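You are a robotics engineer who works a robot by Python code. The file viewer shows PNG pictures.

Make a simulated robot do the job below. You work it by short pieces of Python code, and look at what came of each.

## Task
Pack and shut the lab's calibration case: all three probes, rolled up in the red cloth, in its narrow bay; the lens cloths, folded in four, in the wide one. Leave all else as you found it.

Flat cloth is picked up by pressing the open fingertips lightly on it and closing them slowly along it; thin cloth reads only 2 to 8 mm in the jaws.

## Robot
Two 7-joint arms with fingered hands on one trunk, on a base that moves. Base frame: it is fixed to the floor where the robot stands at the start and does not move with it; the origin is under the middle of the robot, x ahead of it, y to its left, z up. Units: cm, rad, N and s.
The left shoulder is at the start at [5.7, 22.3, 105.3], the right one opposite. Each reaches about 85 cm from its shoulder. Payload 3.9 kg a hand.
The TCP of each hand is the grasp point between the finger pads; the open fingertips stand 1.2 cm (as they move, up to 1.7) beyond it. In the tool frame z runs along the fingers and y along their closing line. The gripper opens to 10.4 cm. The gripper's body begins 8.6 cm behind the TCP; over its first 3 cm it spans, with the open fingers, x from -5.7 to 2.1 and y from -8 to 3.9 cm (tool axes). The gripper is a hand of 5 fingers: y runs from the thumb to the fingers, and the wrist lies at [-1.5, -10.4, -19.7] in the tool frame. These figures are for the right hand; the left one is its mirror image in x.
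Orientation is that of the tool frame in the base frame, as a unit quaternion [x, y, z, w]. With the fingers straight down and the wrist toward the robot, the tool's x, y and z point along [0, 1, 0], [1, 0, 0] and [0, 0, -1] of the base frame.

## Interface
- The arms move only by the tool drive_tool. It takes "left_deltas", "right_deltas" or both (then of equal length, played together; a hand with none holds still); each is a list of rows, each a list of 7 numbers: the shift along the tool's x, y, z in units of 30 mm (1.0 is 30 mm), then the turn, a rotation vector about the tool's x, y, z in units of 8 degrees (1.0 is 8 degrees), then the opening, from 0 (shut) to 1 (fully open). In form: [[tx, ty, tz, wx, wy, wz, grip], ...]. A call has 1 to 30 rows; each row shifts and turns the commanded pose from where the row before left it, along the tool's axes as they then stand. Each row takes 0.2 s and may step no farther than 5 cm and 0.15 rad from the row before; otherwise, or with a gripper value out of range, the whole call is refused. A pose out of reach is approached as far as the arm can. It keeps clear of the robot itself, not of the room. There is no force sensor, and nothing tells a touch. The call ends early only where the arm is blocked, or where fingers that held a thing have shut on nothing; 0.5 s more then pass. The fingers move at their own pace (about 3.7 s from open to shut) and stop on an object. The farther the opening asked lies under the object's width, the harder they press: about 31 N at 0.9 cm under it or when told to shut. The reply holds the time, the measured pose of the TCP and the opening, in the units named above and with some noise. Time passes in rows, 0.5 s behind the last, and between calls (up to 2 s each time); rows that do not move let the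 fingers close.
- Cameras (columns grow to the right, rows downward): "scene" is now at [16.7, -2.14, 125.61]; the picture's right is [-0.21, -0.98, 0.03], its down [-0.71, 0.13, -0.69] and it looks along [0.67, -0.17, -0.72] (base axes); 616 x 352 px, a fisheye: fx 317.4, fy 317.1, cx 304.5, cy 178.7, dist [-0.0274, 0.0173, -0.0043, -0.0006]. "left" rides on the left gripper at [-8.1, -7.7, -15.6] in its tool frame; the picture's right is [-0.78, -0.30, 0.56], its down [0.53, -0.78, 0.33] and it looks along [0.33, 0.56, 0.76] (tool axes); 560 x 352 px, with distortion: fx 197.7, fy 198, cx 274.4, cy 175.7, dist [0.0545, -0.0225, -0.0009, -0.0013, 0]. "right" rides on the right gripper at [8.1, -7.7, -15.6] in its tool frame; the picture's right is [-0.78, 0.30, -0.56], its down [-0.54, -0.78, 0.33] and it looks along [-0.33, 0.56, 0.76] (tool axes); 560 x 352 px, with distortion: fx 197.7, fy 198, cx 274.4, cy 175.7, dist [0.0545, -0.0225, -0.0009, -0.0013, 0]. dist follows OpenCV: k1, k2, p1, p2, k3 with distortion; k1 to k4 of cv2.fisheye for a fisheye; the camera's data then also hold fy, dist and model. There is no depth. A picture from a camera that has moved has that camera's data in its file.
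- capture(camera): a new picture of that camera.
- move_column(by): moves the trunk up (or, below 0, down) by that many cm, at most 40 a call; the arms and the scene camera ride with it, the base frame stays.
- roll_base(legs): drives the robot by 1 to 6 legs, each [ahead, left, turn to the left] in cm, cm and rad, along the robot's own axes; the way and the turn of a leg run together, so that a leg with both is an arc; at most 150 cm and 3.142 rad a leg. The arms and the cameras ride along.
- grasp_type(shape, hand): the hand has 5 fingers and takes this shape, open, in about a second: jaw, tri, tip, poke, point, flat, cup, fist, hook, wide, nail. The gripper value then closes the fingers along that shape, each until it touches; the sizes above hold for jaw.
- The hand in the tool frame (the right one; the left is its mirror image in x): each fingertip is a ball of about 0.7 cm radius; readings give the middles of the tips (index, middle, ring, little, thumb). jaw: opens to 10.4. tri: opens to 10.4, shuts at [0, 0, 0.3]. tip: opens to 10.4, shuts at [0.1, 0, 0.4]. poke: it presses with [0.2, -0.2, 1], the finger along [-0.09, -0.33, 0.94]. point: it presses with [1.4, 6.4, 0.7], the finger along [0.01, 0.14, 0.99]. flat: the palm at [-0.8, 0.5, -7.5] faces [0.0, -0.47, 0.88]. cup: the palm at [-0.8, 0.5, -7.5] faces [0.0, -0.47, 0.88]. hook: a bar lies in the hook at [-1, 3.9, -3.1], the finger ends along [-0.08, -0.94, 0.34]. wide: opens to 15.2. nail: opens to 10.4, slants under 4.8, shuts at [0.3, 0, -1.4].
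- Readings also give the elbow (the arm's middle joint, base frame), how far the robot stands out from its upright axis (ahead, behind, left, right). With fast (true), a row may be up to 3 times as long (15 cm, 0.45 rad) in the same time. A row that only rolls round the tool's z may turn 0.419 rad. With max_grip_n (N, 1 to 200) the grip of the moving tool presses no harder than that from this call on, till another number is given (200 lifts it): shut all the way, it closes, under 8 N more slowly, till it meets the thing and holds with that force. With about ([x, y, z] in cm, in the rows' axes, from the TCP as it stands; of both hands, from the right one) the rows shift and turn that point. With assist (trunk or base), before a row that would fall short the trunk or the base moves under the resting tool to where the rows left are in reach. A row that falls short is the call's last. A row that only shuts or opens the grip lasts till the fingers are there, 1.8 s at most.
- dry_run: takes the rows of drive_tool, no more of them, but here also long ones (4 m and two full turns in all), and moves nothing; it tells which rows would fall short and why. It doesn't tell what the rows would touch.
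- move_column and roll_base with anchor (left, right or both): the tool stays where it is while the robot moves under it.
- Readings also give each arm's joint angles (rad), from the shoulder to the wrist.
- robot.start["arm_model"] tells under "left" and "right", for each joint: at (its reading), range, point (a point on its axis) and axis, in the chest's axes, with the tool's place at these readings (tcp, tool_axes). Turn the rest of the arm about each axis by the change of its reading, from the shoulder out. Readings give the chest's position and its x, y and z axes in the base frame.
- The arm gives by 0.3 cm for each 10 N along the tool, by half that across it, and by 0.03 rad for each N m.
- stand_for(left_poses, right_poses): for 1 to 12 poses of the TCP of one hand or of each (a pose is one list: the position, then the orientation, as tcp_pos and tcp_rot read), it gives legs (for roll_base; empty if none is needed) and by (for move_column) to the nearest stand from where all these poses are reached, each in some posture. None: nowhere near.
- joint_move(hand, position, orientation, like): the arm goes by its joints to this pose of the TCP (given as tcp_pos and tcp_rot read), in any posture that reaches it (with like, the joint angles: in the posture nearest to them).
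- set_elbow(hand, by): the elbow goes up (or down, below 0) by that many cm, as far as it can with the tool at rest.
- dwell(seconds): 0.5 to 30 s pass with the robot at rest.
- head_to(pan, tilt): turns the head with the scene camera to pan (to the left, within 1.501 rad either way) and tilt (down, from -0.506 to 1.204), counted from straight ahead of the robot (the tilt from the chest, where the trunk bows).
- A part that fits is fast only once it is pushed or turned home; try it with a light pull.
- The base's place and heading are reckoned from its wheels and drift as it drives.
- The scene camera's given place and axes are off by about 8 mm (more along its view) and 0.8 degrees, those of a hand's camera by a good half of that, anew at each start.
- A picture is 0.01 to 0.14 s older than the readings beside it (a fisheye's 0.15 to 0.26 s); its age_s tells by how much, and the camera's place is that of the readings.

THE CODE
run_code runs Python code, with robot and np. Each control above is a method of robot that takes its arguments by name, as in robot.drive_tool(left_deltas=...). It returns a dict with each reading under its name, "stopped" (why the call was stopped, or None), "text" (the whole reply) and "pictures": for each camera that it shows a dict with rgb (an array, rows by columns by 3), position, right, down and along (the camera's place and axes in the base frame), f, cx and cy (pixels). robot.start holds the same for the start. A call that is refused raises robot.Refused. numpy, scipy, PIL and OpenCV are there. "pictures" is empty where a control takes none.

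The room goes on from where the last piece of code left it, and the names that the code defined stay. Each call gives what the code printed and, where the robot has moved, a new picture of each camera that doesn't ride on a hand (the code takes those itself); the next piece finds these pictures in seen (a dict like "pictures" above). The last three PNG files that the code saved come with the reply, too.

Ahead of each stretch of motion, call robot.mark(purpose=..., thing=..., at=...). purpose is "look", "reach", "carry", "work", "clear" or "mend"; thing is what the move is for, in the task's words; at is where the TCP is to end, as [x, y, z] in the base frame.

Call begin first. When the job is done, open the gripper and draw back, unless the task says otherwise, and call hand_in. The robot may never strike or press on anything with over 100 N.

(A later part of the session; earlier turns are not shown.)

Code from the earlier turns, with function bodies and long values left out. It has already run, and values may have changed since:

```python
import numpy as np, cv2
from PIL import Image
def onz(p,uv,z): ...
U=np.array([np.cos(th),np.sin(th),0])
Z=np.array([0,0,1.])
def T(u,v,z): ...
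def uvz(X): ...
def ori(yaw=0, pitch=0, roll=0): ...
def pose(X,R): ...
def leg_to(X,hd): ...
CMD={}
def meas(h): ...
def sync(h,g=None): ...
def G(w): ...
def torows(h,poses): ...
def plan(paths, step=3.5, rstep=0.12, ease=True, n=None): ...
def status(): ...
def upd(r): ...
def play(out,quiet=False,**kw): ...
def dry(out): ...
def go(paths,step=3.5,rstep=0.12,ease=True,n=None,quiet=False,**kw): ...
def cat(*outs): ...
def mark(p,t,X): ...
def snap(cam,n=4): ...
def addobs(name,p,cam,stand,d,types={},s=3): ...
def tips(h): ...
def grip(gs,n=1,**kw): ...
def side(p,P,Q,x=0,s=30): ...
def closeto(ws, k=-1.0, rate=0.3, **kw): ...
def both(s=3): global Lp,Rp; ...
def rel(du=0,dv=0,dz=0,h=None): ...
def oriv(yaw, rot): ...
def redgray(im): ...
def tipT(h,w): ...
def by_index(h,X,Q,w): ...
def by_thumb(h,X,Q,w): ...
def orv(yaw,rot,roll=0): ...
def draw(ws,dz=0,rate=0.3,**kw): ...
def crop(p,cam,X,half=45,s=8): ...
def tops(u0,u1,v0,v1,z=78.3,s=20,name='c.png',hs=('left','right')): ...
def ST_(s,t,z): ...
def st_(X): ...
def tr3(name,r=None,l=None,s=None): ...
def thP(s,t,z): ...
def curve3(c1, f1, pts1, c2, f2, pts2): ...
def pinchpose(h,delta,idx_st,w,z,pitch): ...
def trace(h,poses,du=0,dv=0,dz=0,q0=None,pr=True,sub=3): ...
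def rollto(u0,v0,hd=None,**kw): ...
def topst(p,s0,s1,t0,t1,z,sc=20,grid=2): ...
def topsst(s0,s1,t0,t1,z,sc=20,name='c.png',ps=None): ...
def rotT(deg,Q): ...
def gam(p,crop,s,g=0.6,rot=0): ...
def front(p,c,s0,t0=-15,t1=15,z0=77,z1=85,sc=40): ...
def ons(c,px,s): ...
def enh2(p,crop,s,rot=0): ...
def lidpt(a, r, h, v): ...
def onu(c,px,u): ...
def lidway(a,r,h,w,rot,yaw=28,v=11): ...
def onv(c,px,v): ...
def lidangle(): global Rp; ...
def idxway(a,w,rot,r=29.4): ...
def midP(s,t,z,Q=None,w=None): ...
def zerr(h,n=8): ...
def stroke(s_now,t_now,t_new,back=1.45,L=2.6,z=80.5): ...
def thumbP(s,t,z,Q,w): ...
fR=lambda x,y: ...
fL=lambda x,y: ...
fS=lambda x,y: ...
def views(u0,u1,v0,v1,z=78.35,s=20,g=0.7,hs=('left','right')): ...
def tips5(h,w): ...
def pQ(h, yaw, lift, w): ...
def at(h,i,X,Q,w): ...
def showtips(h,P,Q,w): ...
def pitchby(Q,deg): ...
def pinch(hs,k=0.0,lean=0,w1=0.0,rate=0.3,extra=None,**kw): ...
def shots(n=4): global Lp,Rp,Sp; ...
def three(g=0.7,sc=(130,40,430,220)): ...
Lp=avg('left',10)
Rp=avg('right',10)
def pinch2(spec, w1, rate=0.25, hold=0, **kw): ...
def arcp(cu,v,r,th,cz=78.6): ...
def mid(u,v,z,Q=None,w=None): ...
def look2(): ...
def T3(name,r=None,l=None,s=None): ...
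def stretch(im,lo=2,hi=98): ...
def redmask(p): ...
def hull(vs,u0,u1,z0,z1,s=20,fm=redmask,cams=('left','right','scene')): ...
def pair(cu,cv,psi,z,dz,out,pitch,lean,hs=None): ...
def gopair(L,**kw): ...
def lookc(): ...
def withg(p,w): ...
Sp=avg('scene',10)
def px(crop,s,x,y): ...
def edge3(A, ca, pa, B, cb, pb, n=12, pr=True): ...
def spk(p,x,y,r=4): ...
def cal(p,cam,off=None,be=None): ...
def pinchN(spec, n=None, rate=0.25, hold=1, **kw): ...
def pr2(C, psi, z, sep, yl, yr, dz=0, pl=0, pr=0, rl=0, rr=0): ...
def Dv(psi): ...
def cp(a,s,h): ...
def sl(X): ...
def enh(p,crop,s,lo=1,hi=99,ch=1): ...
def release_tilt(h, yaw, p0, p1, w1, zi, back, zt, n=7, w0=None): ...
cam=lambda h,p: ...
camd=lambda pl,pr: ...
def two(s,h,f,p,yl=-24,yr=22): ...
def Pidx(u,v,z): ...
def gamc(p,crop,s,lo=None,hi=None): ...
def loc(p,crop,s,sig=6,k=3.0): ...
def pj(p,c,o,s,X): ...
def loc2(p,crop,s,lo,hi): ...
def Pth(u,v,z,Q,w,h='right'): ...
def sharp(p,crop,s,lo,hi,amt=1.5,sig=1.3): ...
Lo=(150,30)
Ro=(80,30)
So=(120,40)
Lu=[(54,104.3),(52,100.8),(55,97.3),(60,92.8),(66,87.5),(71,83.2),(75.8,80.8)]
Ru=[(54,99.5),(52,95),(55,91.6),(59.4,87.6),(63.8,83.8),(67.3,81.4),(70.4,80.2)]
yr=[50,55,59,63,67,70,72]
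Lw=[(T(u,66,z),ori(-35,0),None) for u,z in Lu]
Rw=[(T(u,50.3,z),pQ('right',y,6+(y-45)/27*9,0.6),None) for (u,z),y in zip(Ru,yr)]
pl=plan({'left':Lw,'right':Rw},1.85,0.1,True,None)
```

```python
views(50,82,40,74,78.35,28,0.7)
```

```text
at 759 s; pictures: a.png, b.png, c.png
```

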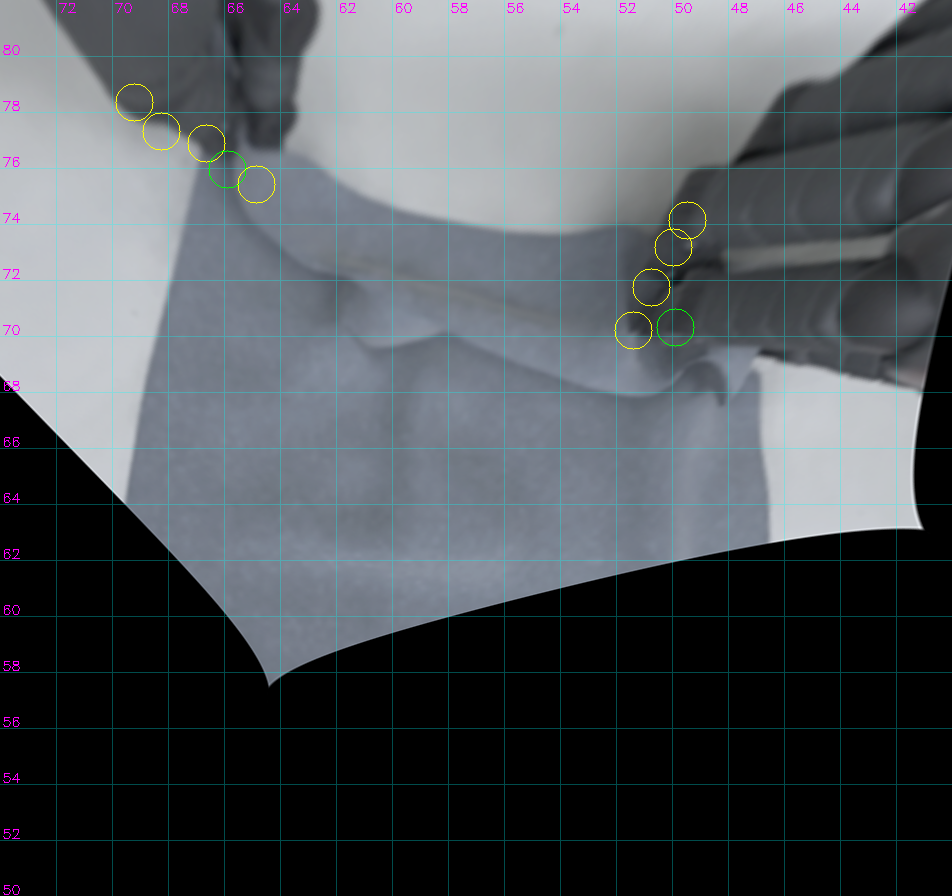

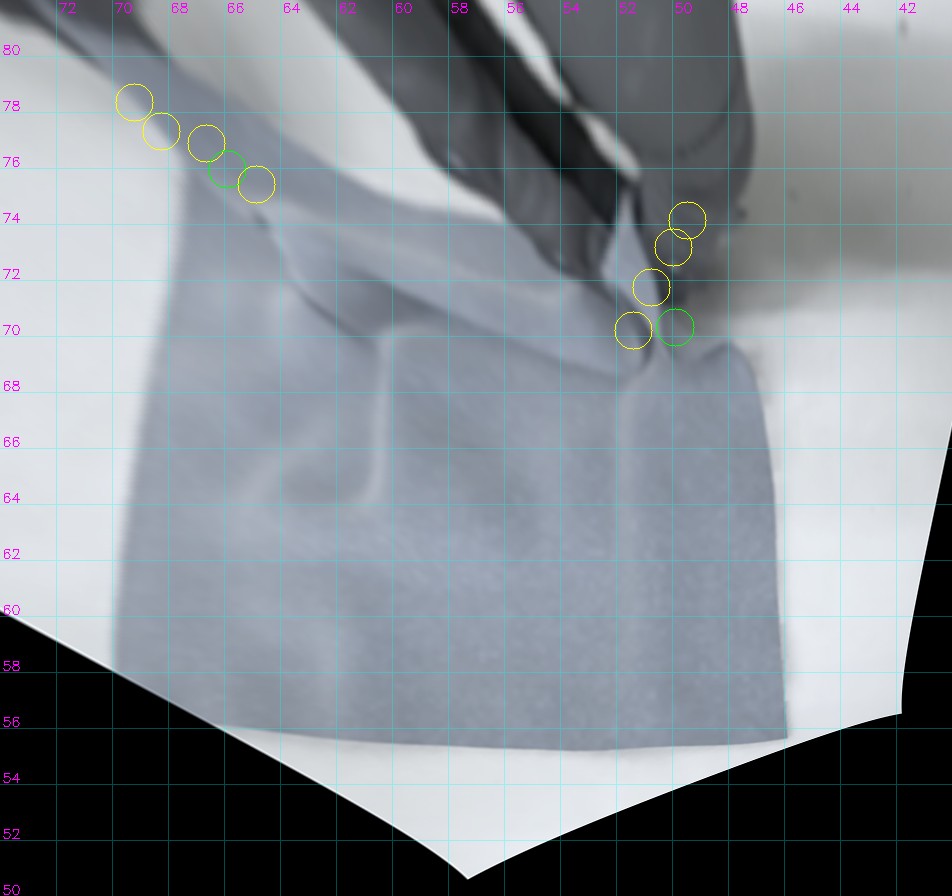

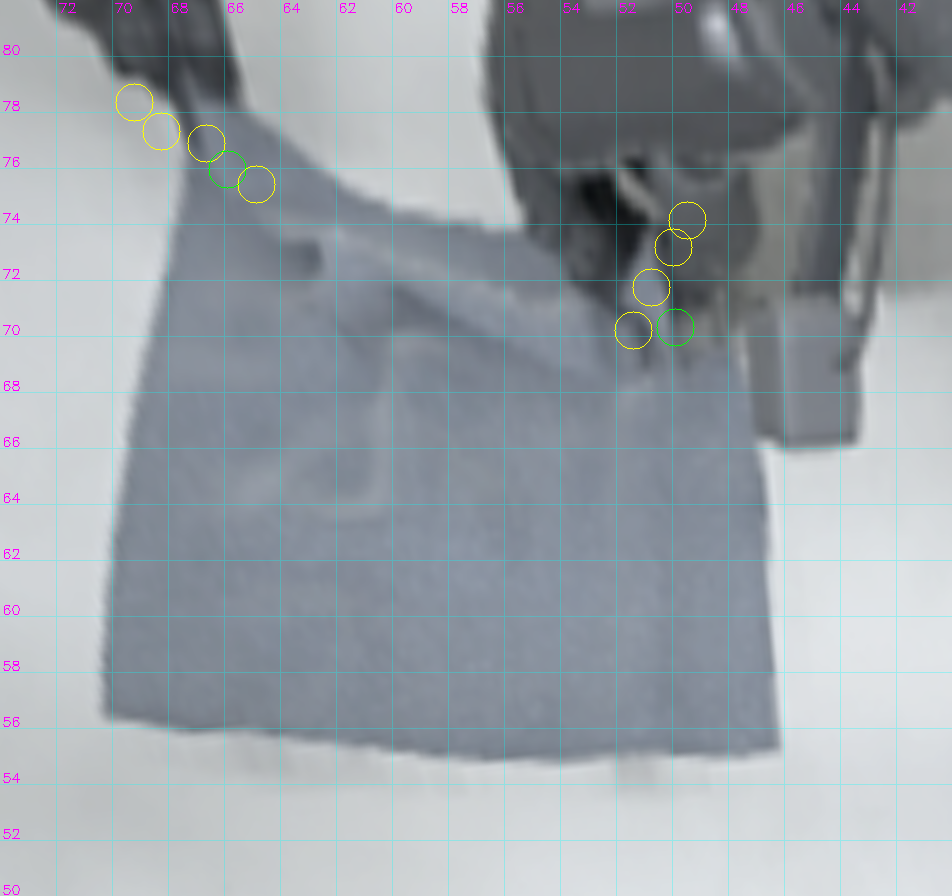

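```python
P0,Q0,_=CMD['right']; Xi=P0+Q0@tips5('right',0.65)[0]; print(uvz(Xi))
rows=[]
def rowi(X,Q,w): return (at('right',0,X,Q,w),Q,G(w))
Qa=pQ('right',72,15,1.0)
rows.append((at('right',0,Xi+Z*(79.3-Xi[2]),Qa,0.65),Qa,0.0))
rows.append((at('right',0,Xi+Z*(78.95-Xi[2]),Qa,0.65),Qa,0.0))
for w in(1.1,1.6,2.1,2.6,3.1,3.6,4.0,4.0):
    rows.append(rowi(Xi+Z*(78.95-Xi[2]),pQ('right',72,15,w),w))
Ql=pQ('right',72,15,4.0)
for dz in(0.8,2.0,3.3,4.2): rows.append(rowi(Xi+Z*(78.95+dz-Xi[2])+U*0.25*dz,Ql,4.0))
mark('clear','grey lens cloth, side hold',rows[-1][0])
play({'right':rows})
shots(8)
Image.fromarray(gam(Rp,(170,120,350,330),5,0.7)).save('b.png')
Image.fromarray(gam(Lp,(330,0,510,160),5,0.7)).save('a.png')
Image.fromarray(gam(Sp,(200,130,340,240),7,0.7)).save('c.png')
```

```text
[70.28 51.48 79.8 ]
left at [75.83 66.01 80.77] err [ 0.03  0.01 -0.03] rot [-0.  -0.2  0.4] w 0.0 q [ 1.85  0.71 -1.96  1.18  1.95 -0.69 -0.28] elb [ 40.  83. 108.]
right at [70.89 48.68 83.58] err [-0.06 -0.06  0.02] rot [-0.1  0.  -0.1] w 4.06 q [ 1.58  0.22 -1.42  1.27  1.31 -0.91 -0.27] elb [ 47.  14. 101.]
chest [ 10.71  41.12 106.05] clock 762.2
at 762 s; pictures: scene, b.png, a.png, c.png
```

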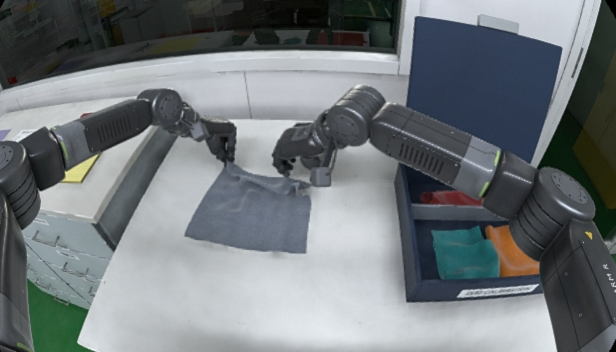

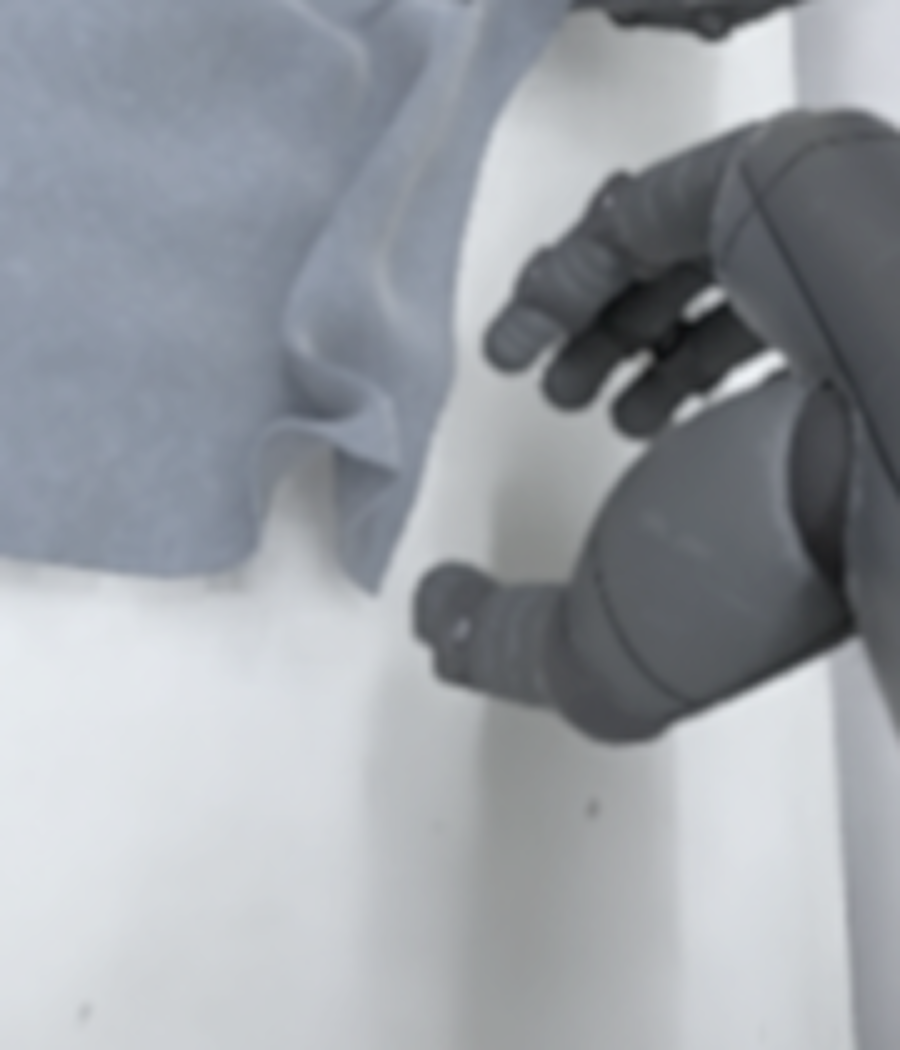

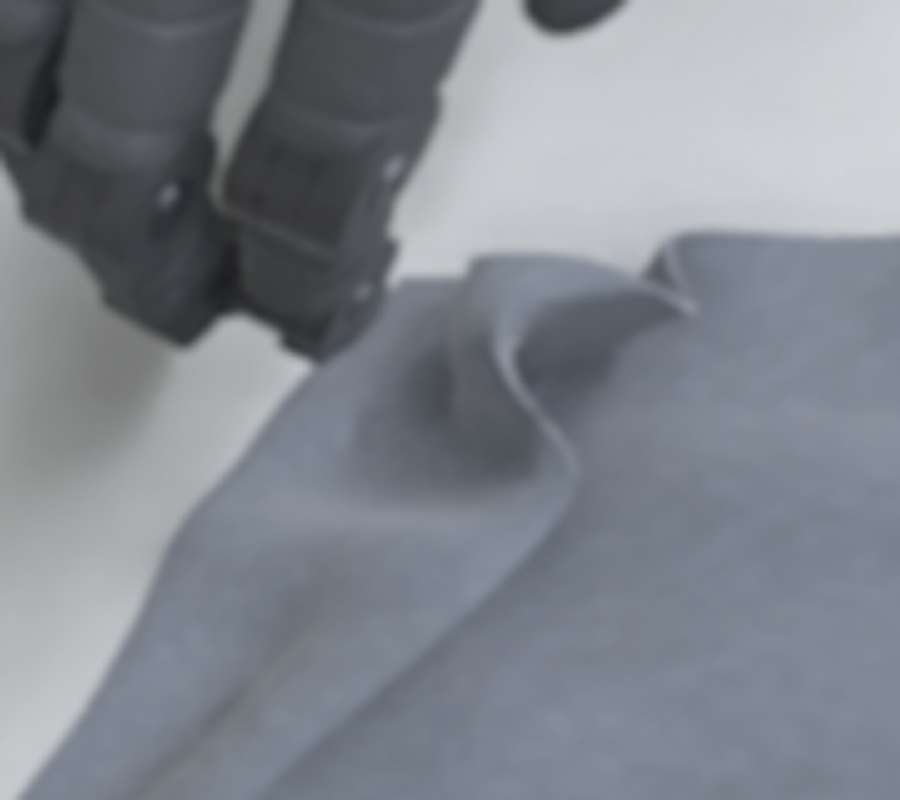

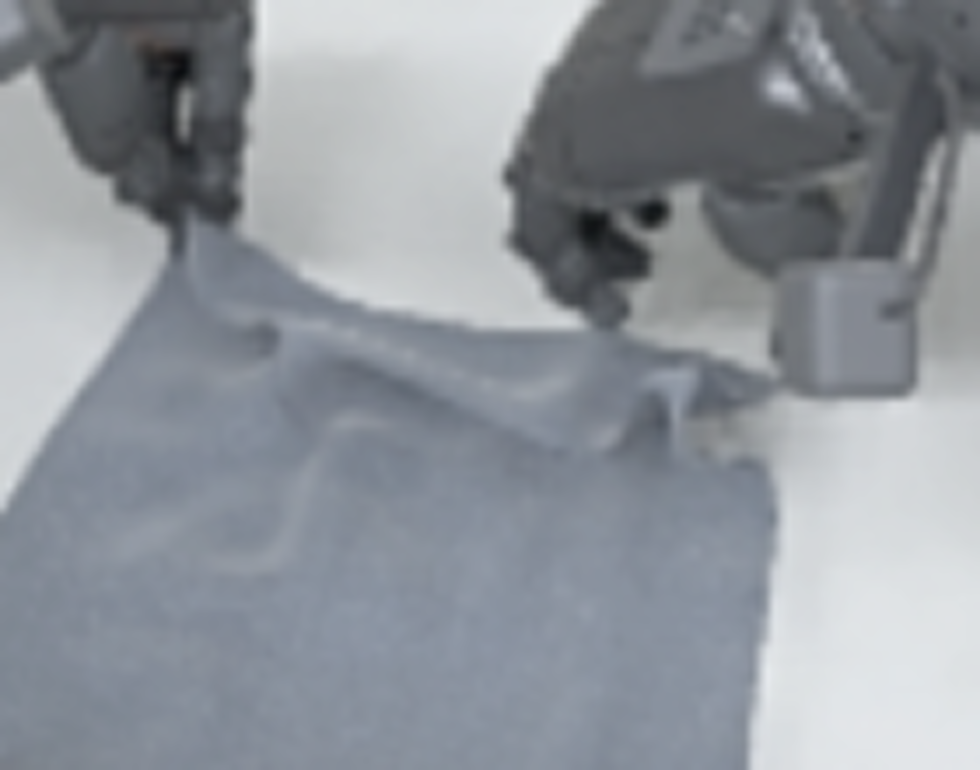

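```python
Ro=(170,120);Lo=(330,0);So=(200,130)
C_=T3('C',r=px(Ro,5,378,597),s=px(So,7,790,385))
T3('Ptip',r=px(Ro,5,400,470),l=px(Lo,5,470,258),s=px(So,7,700,368))
T3('nose',r=px(Ro,5,258,445),l=px(Lo,5,695,310))
T3('edge kink',r=px(Ro,5,455,350),l=px(Lo,5,190,522))
views(62,80,42,60,78.35,50,0.7,hs=())
```

```text
C [76.52 46.8  73.9 ] [0.4, 0.3]
Ptip [70.32 48.65 80.98] [2.2, 0.5, 1.1]
nose [67.53 48.65 79.9 ] [2.0, 2.7]
edge kink [73.43 52.5  79.29] [0.6, 0.9]
at 762 s; pictures: a.png, b.png, c.png
```

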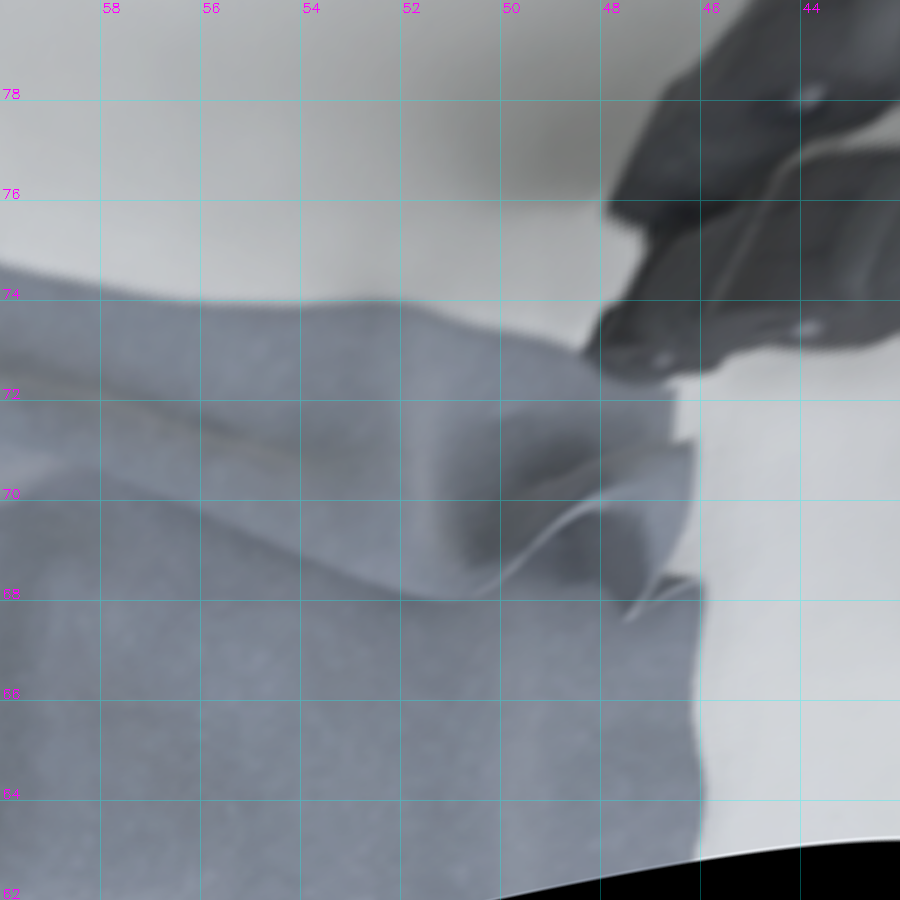

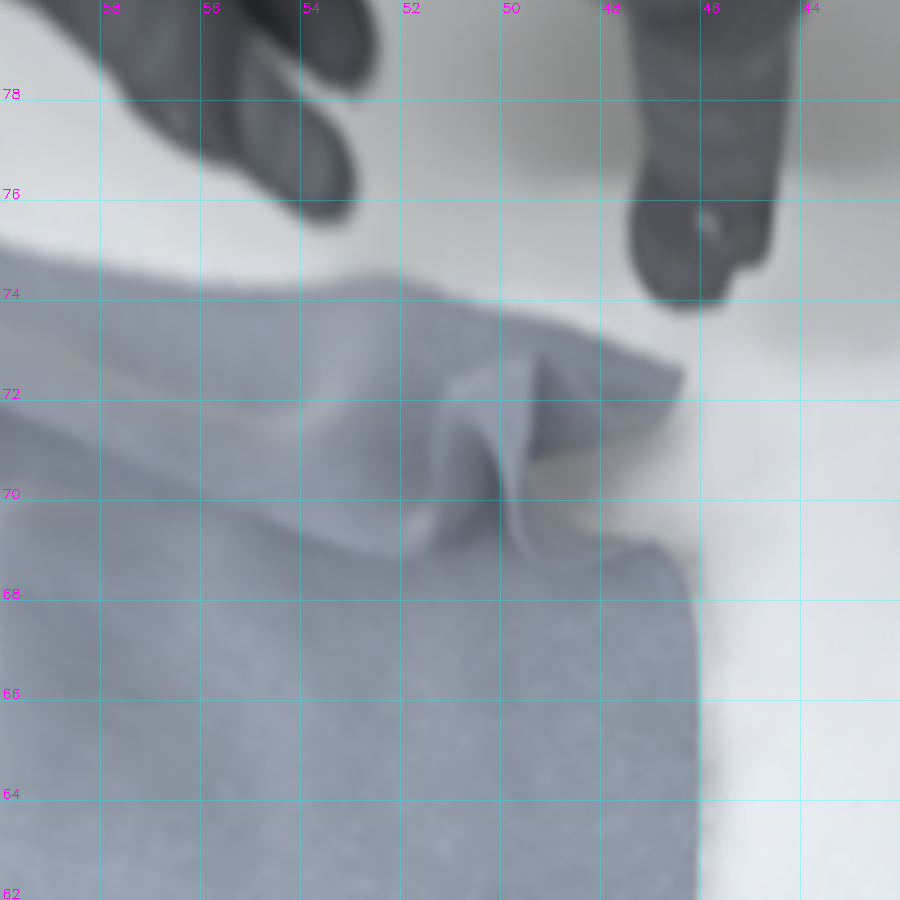

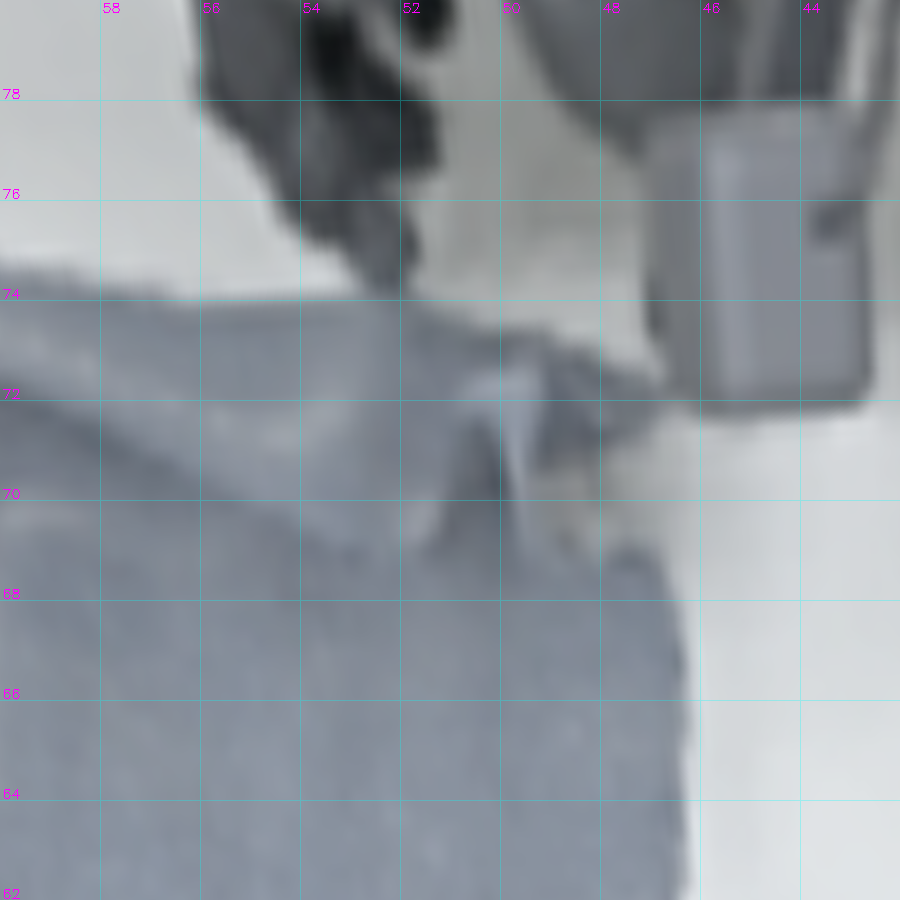

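```python
w0=3.3
Q=pQ('right',80,12,w0)
Pg=Pth(72.0,47.45,78.6,Q,w0); showtips('right',Pg,Q,w0)
mark('reach','grey lens cloth, corner',Pg)
go({'right':[(Pg+Z*2.2+U*0.3,Q,G(w0)),(Pg,Q,G(w0))]},n=7)
shots(8)
Image.fromarray(gam(Rp,(170,120,350,330),5,0.7)).save('b.png')
Image.fromarray(gam(Lp,(330,0,510,160),5,0.7)).save('a.png')
Image.fromarray(gam(Sp,(200,130,340,240),7,0.7)).save('c.png')
```

```text
right [72.36 49.84 79.  ] [[72.3, 52.3, 78.6], [73.9, 52.0, 79.0], [75.4, 51.7, 79.6], [76.6, 51.7, 81.2], [72.0, 47.4, 78.6]]
left at [75.78 66.01 80.82] err [-0.02  0.01  0.02] rot [-0.  -0.2  0.4] w 0.0 q [ 1.85  0.71 -1.96  1.18  1.95 -0.69 -0.28] elb [ 40.  83. 108.]
right at [72.28 49.77 79.39] err [-0.09 -0.06  0.39] rot [-0.2  0.  -0.1] w 3.28 q [ 1.5   0.12 -1.35  1.    1.5  -0.91 -0.67] elb [46. 17. 98.]
chest [ 10.6   41.12 106.07] clock 764.1
at 764 s; pictures: scene, b.png, a.png, c.png
```

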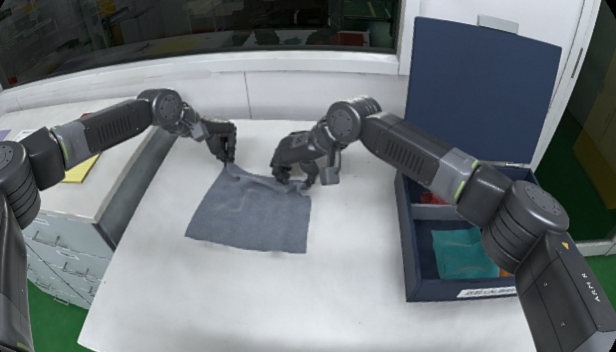

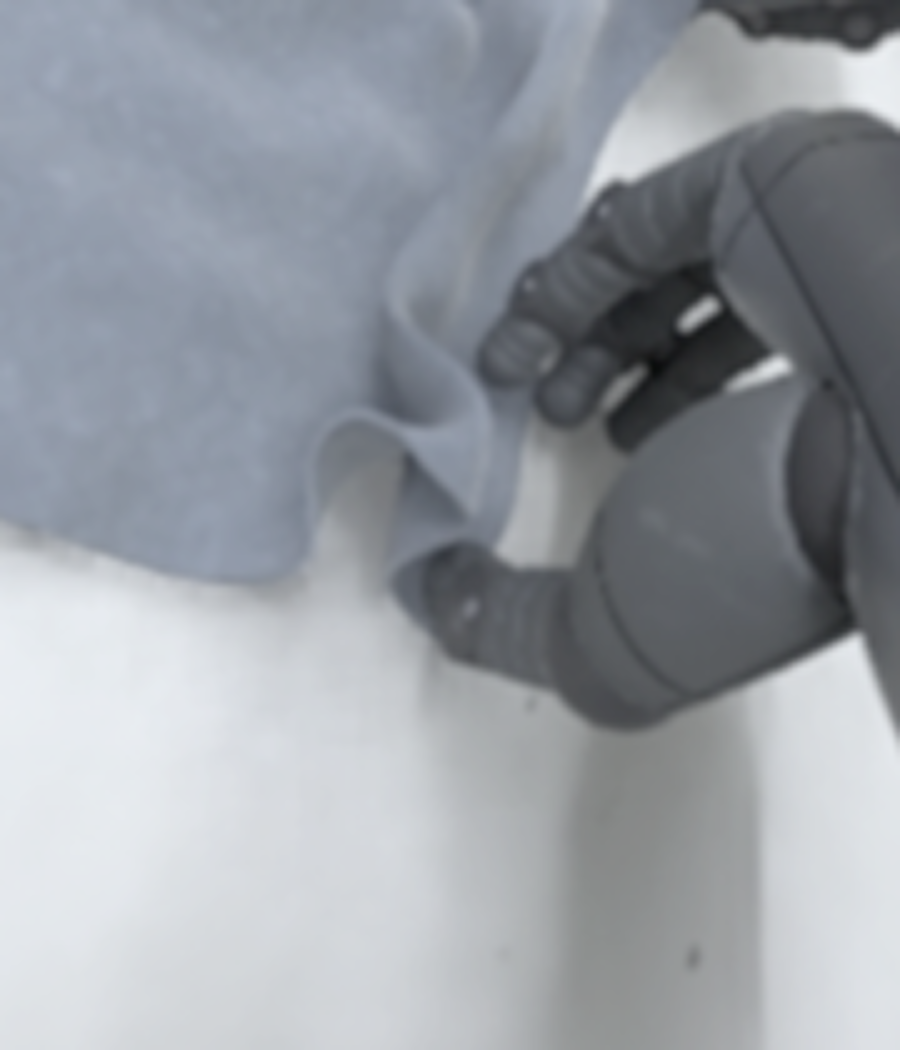

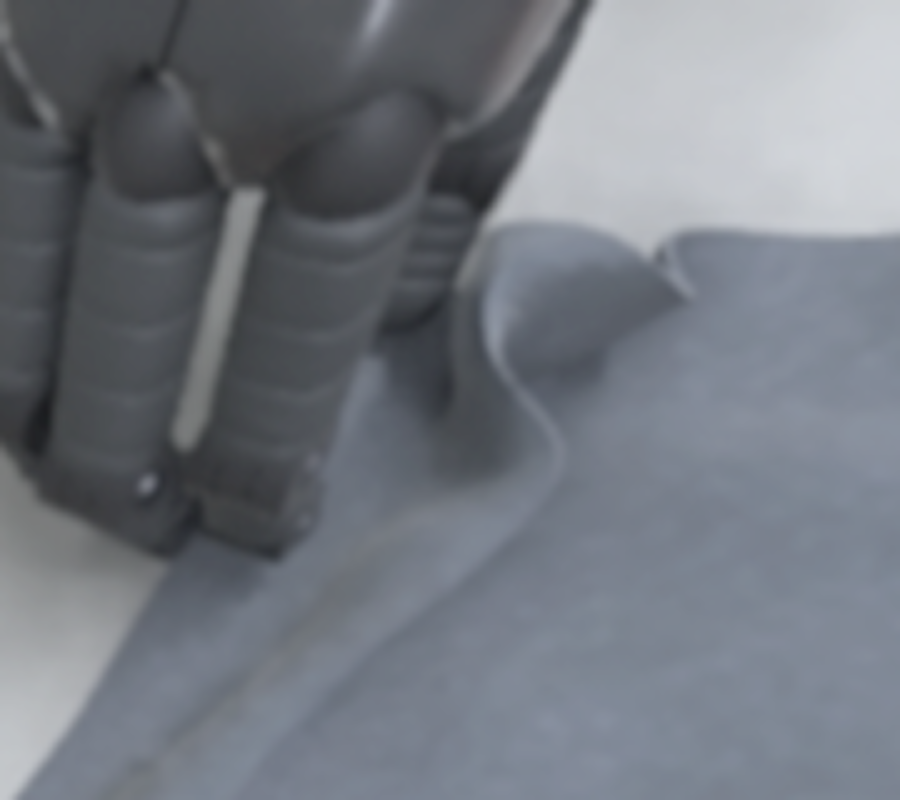

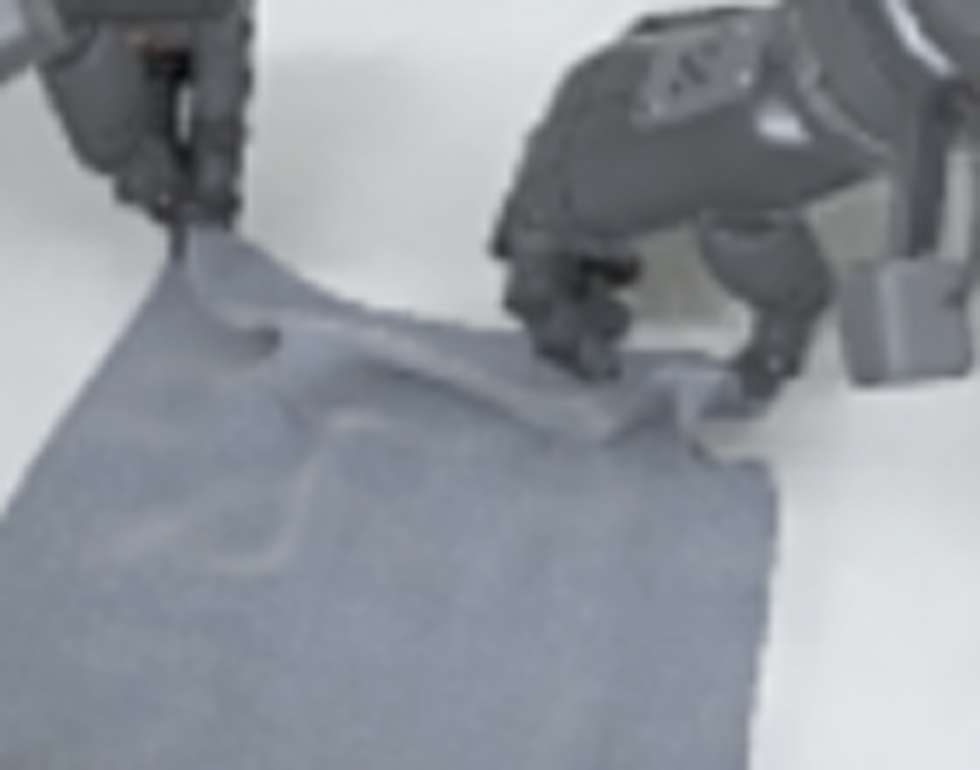

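```python
pinchN({'right':(-0.2,0.0,0.1)},rate=0.3,hold=2,max_grip_n=15)
shots(8)
Image.fromarray(gam(Rp,(170,120,350,330),5,0.7)).save('b.png')
Image.fromarray(gam(Lp,(330,0,510,160),5,0.7)).save('a.png')
Image.fromarray(gam(Sp,(200,130,340,240),7,0.7)).save('c.png')
```

```text
left at [75.8  65.97 80.8 ] err [-0.   -0.03  0.  ] rot [-0.  -0.2  0.4] w 0.0 q [ 1.85  0.7  -1.96  1.18  1.95 -0.69 -0.28] elb [ 40.  83. 108.]
right at [72.22 49.54 79.38] err [-0.09  0.03  0.28] rot [ 0.2 -0.1 -0.1] w 0.43 q [ 1.49  0.13 -1.35  1.02  1.5  -0.91 -0.67] elb [46. 17. 98.]
chest [ 10.64  41.14 106.05] clock 768.0
at 768 s; pictures: scene, b.png, a.png, c.png
```

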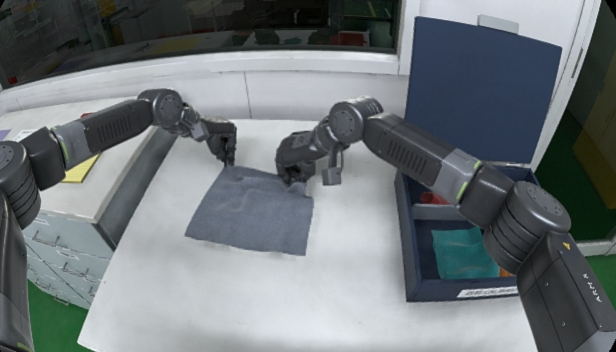

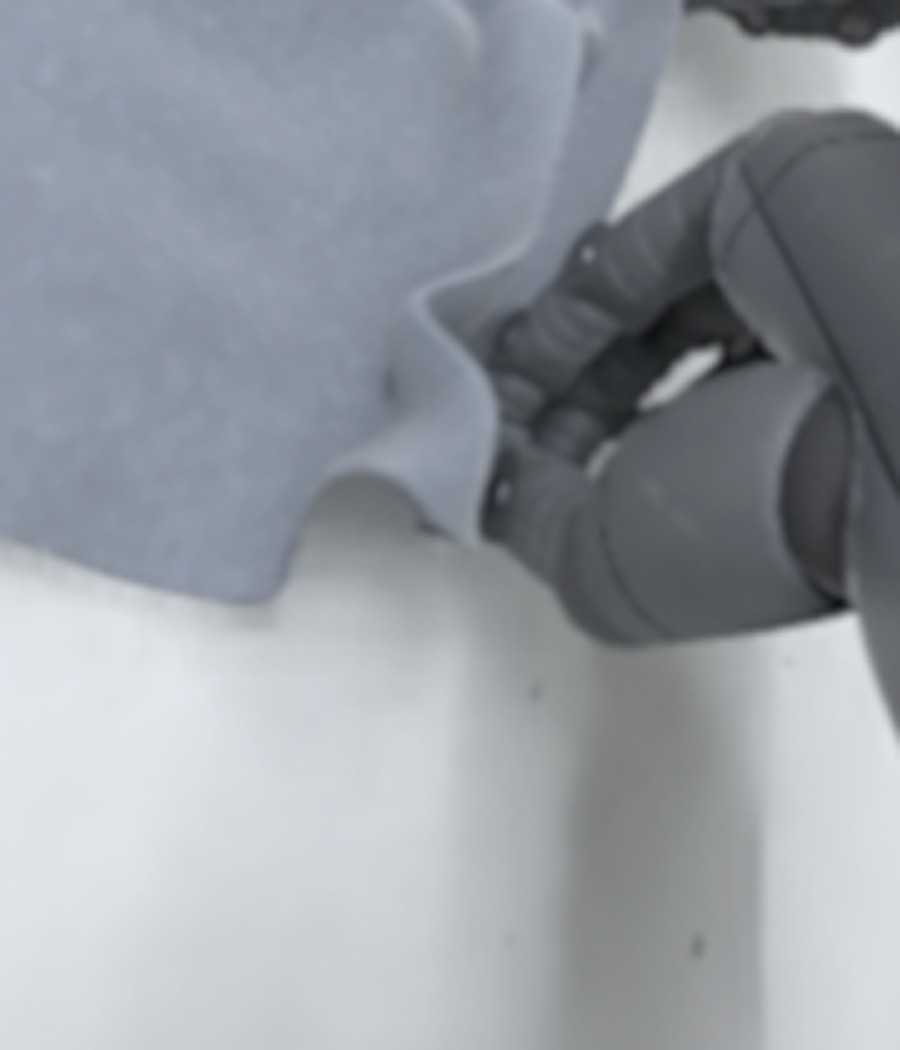

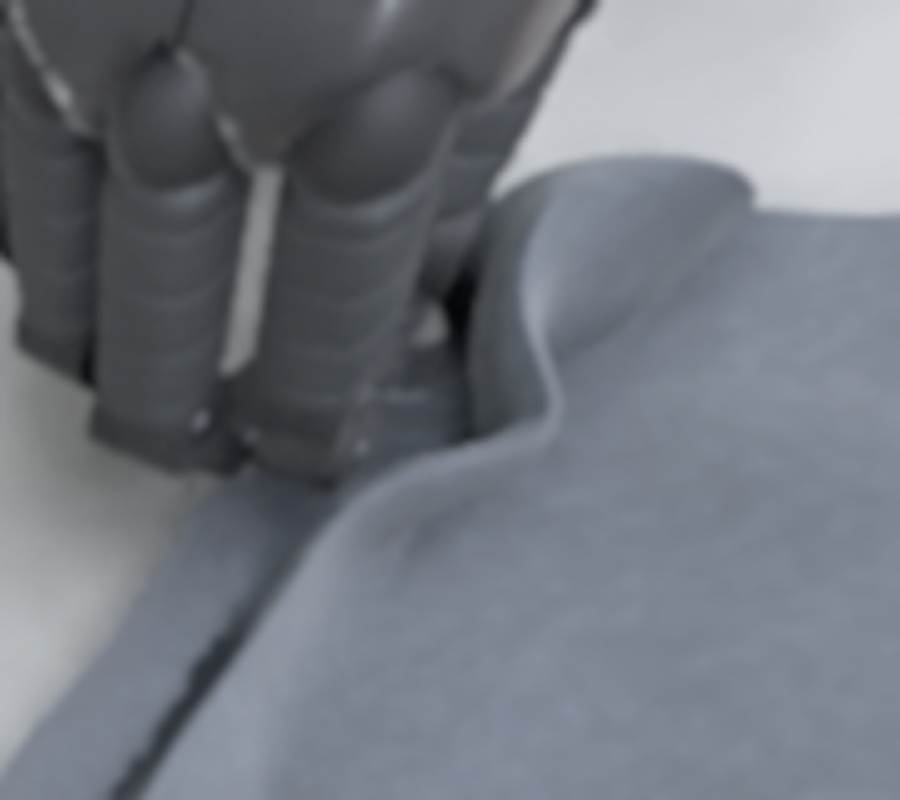

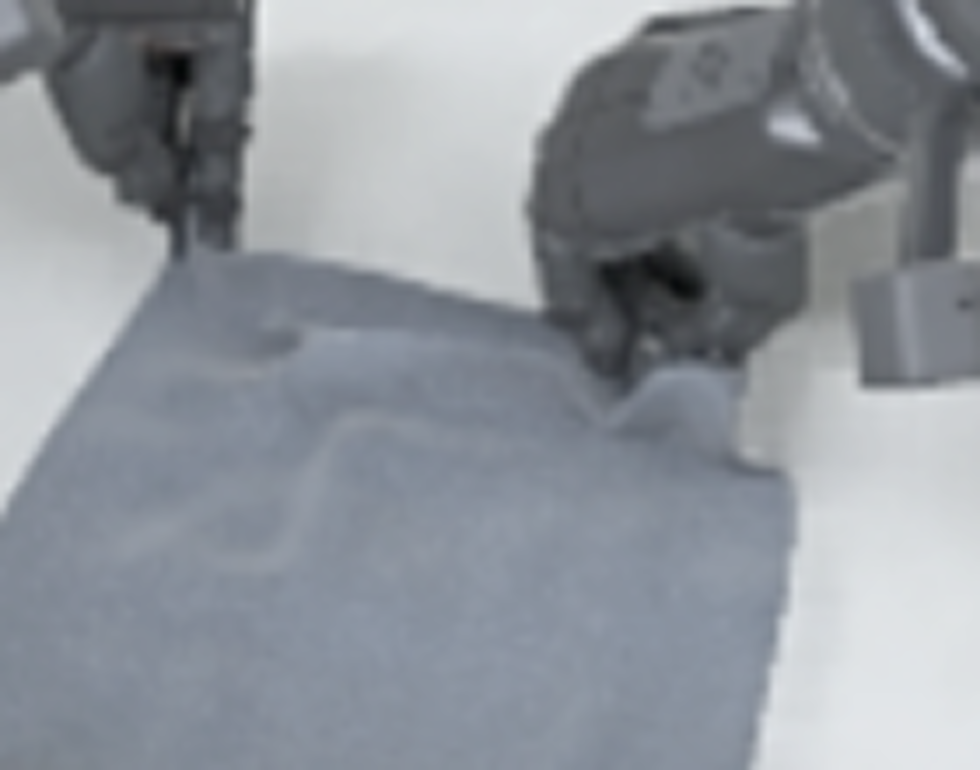

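```python
Q1=CMD['right'][1]
mark('work','grey lens cloth, first fold',T(70,49.5,104))
go({'left':[(T(75.6,65.8,81.8),ori(-35,0),None),(T(74.5,66,86),ori(-35,0),None)],'right':[(T(72.6,49.6,81),Q1,None),(T(73.5,49.4,85.5),pQ('right',72,10,0.4),None)]},n=7)
shots(8)
Image.fromarray(gam(Rp,(170,120,350,330),5,0.7)).save('b.png')
Image.fromarray(gam(Lp,(300,0,510,220),4,0.7)).save('a.png')
Image.fromarray(gam(Sp,(180,110,340,260),6,0.7)).save('c.png')
```

```text
left at [74.5  66.   86.03] err [-0.   -0.    0.03] rot [-0.  -0.3  0.4] w 0.0 q [ 1.96  0.76 -1.94  1.27  1.91 -0.77 -0.2 ] elb [ 39.  85. 110.]
right at [73.41 49.3  85.51] err [-0.09 -0.1   0.01] rot [ 0.1 -0.2 -0.1] w 0.07 q [ 1.58  0.16 -1.33  1.08  1.48 -0.91 -0.46] elb [ 47.  16. 101.]
chest [ 10.71  41.13 106.02] clock 769.8
at 771 s; pictures: scene, b.png, a.png, c.png
```

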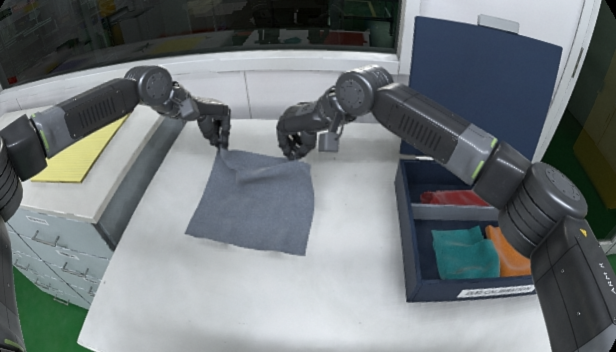

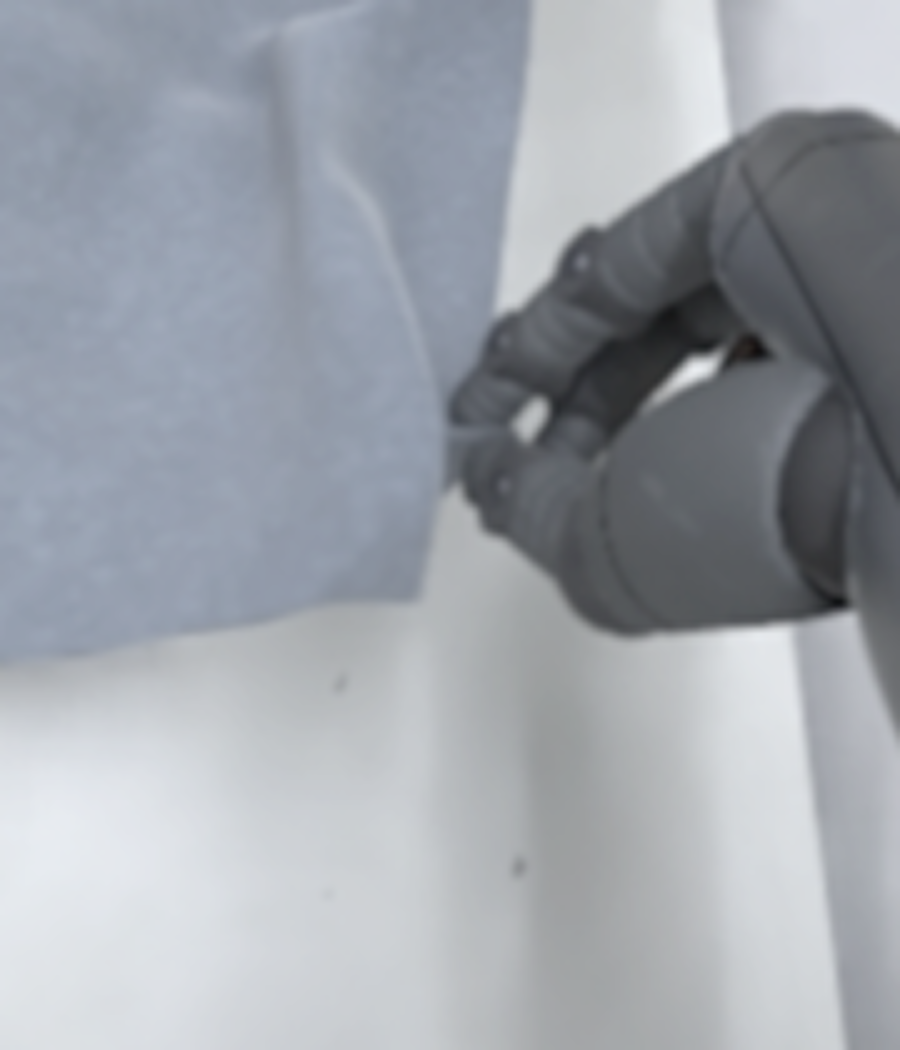

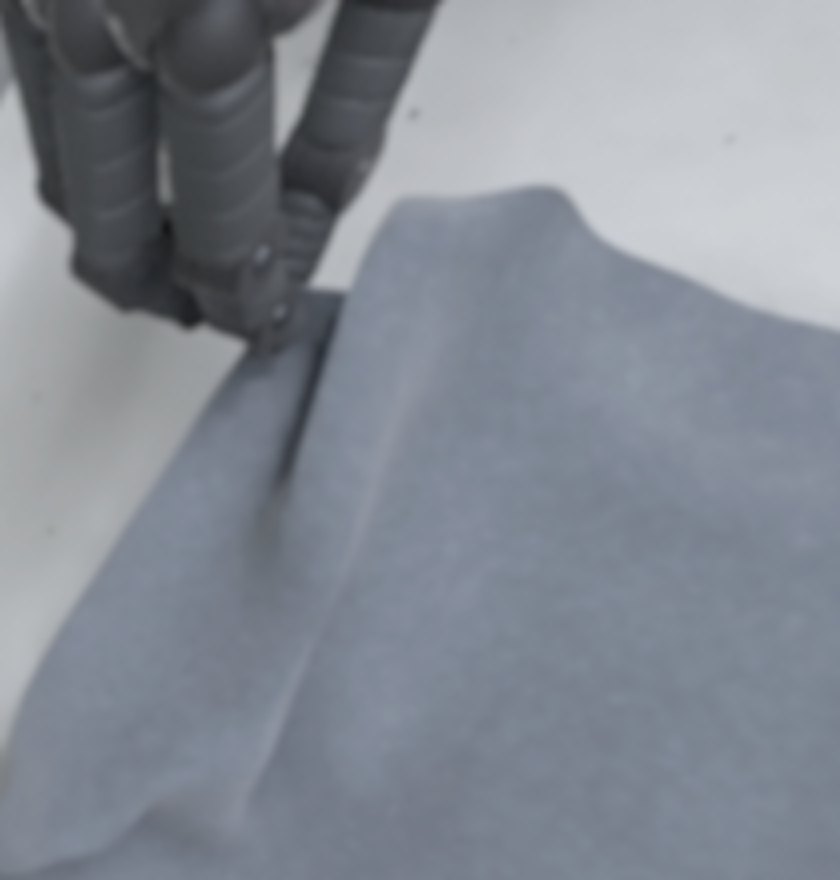

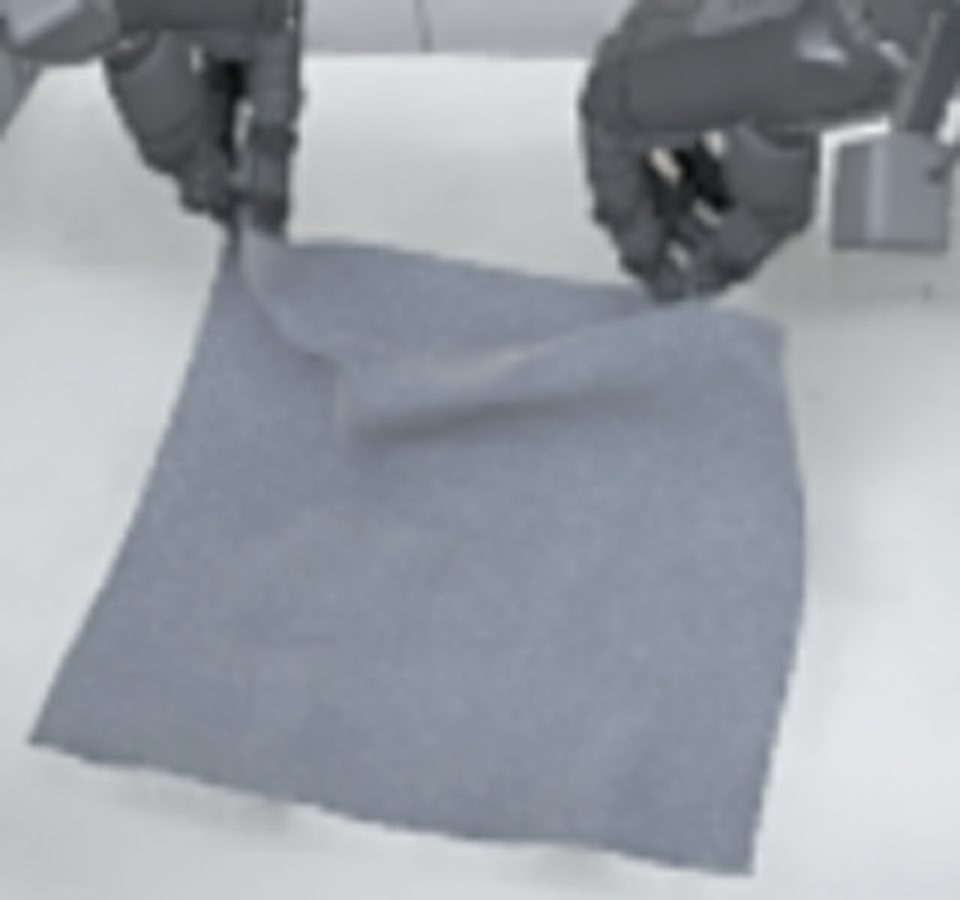

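```python
Lw=[(T(73.5,67.2,88.8),ori(-33,0),None),(T(70.5,68.2,91.5),ori(-30,0),None)]
Rw=[(T(73.3,48.6,88.6),pQ('right',85,8,0.2),None),(T(70.5,48.0,91.5),pQ('right',100,5,0.2),None)]
pl=plan({'left':Lw,'right':Rw},1.5,0.08,True,None); print(len(pl['left']))
r=dry(pl)
if 'every row' in r['text']:
    play(pl)
    shots(8)
    Image.fromarray(gam(Rp,(60,60,380,340),3,0.7)).save('b.png')
    Image.fromarray(gam(Lp,(230,0,550,300),3,0.7)).save('a.png')
    Image.fromarray(gam(Sp,(170,90,350,270),6,0.7)).save('c.png')
```

```text
8
DRY 8 every row is in reach
left fingertips at the last pose, as now bent (base frame): [[91.7, 32.0, 91.1], [93.7, 33.1, 90.9], [94.7, 34.5, 91.5], [96.0, 35.1, 92.7], [92.6, 32.7, 91.4]]
right fingertips at the last pose, as now bent (base frame): [[83.5, 15.6, 91.1], [85.1, 14.5, 91.5], [86.5, 13.9, 91.8], [87.9, 13.6, 93.1], [83.9, 14.3, 91.4]]
left at [70.48 68.   91.5 ] err [-0.02 -0.2   0.  ] rot [-0.  -0.2  0. ] w 0.0 q [ 2.13  0.89 -1.99  1.48  1.82 -0.84 -0.  ] elb [ 35.  88. 113.]
right at [70.39 48.1  91.61] err [-0.11  0.1   0.11] rot [0.3 0.2 0.4] w 0.07 q [ 1.67  0.04 -1.13  0.73  1.83 -1.38 -1.13] elb [ 47.  19. 104.]
chest [ 10.67  41.15 106.09] clock 773.0
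at 773 s; pictures: scene, b.png, a.png, c.png
```

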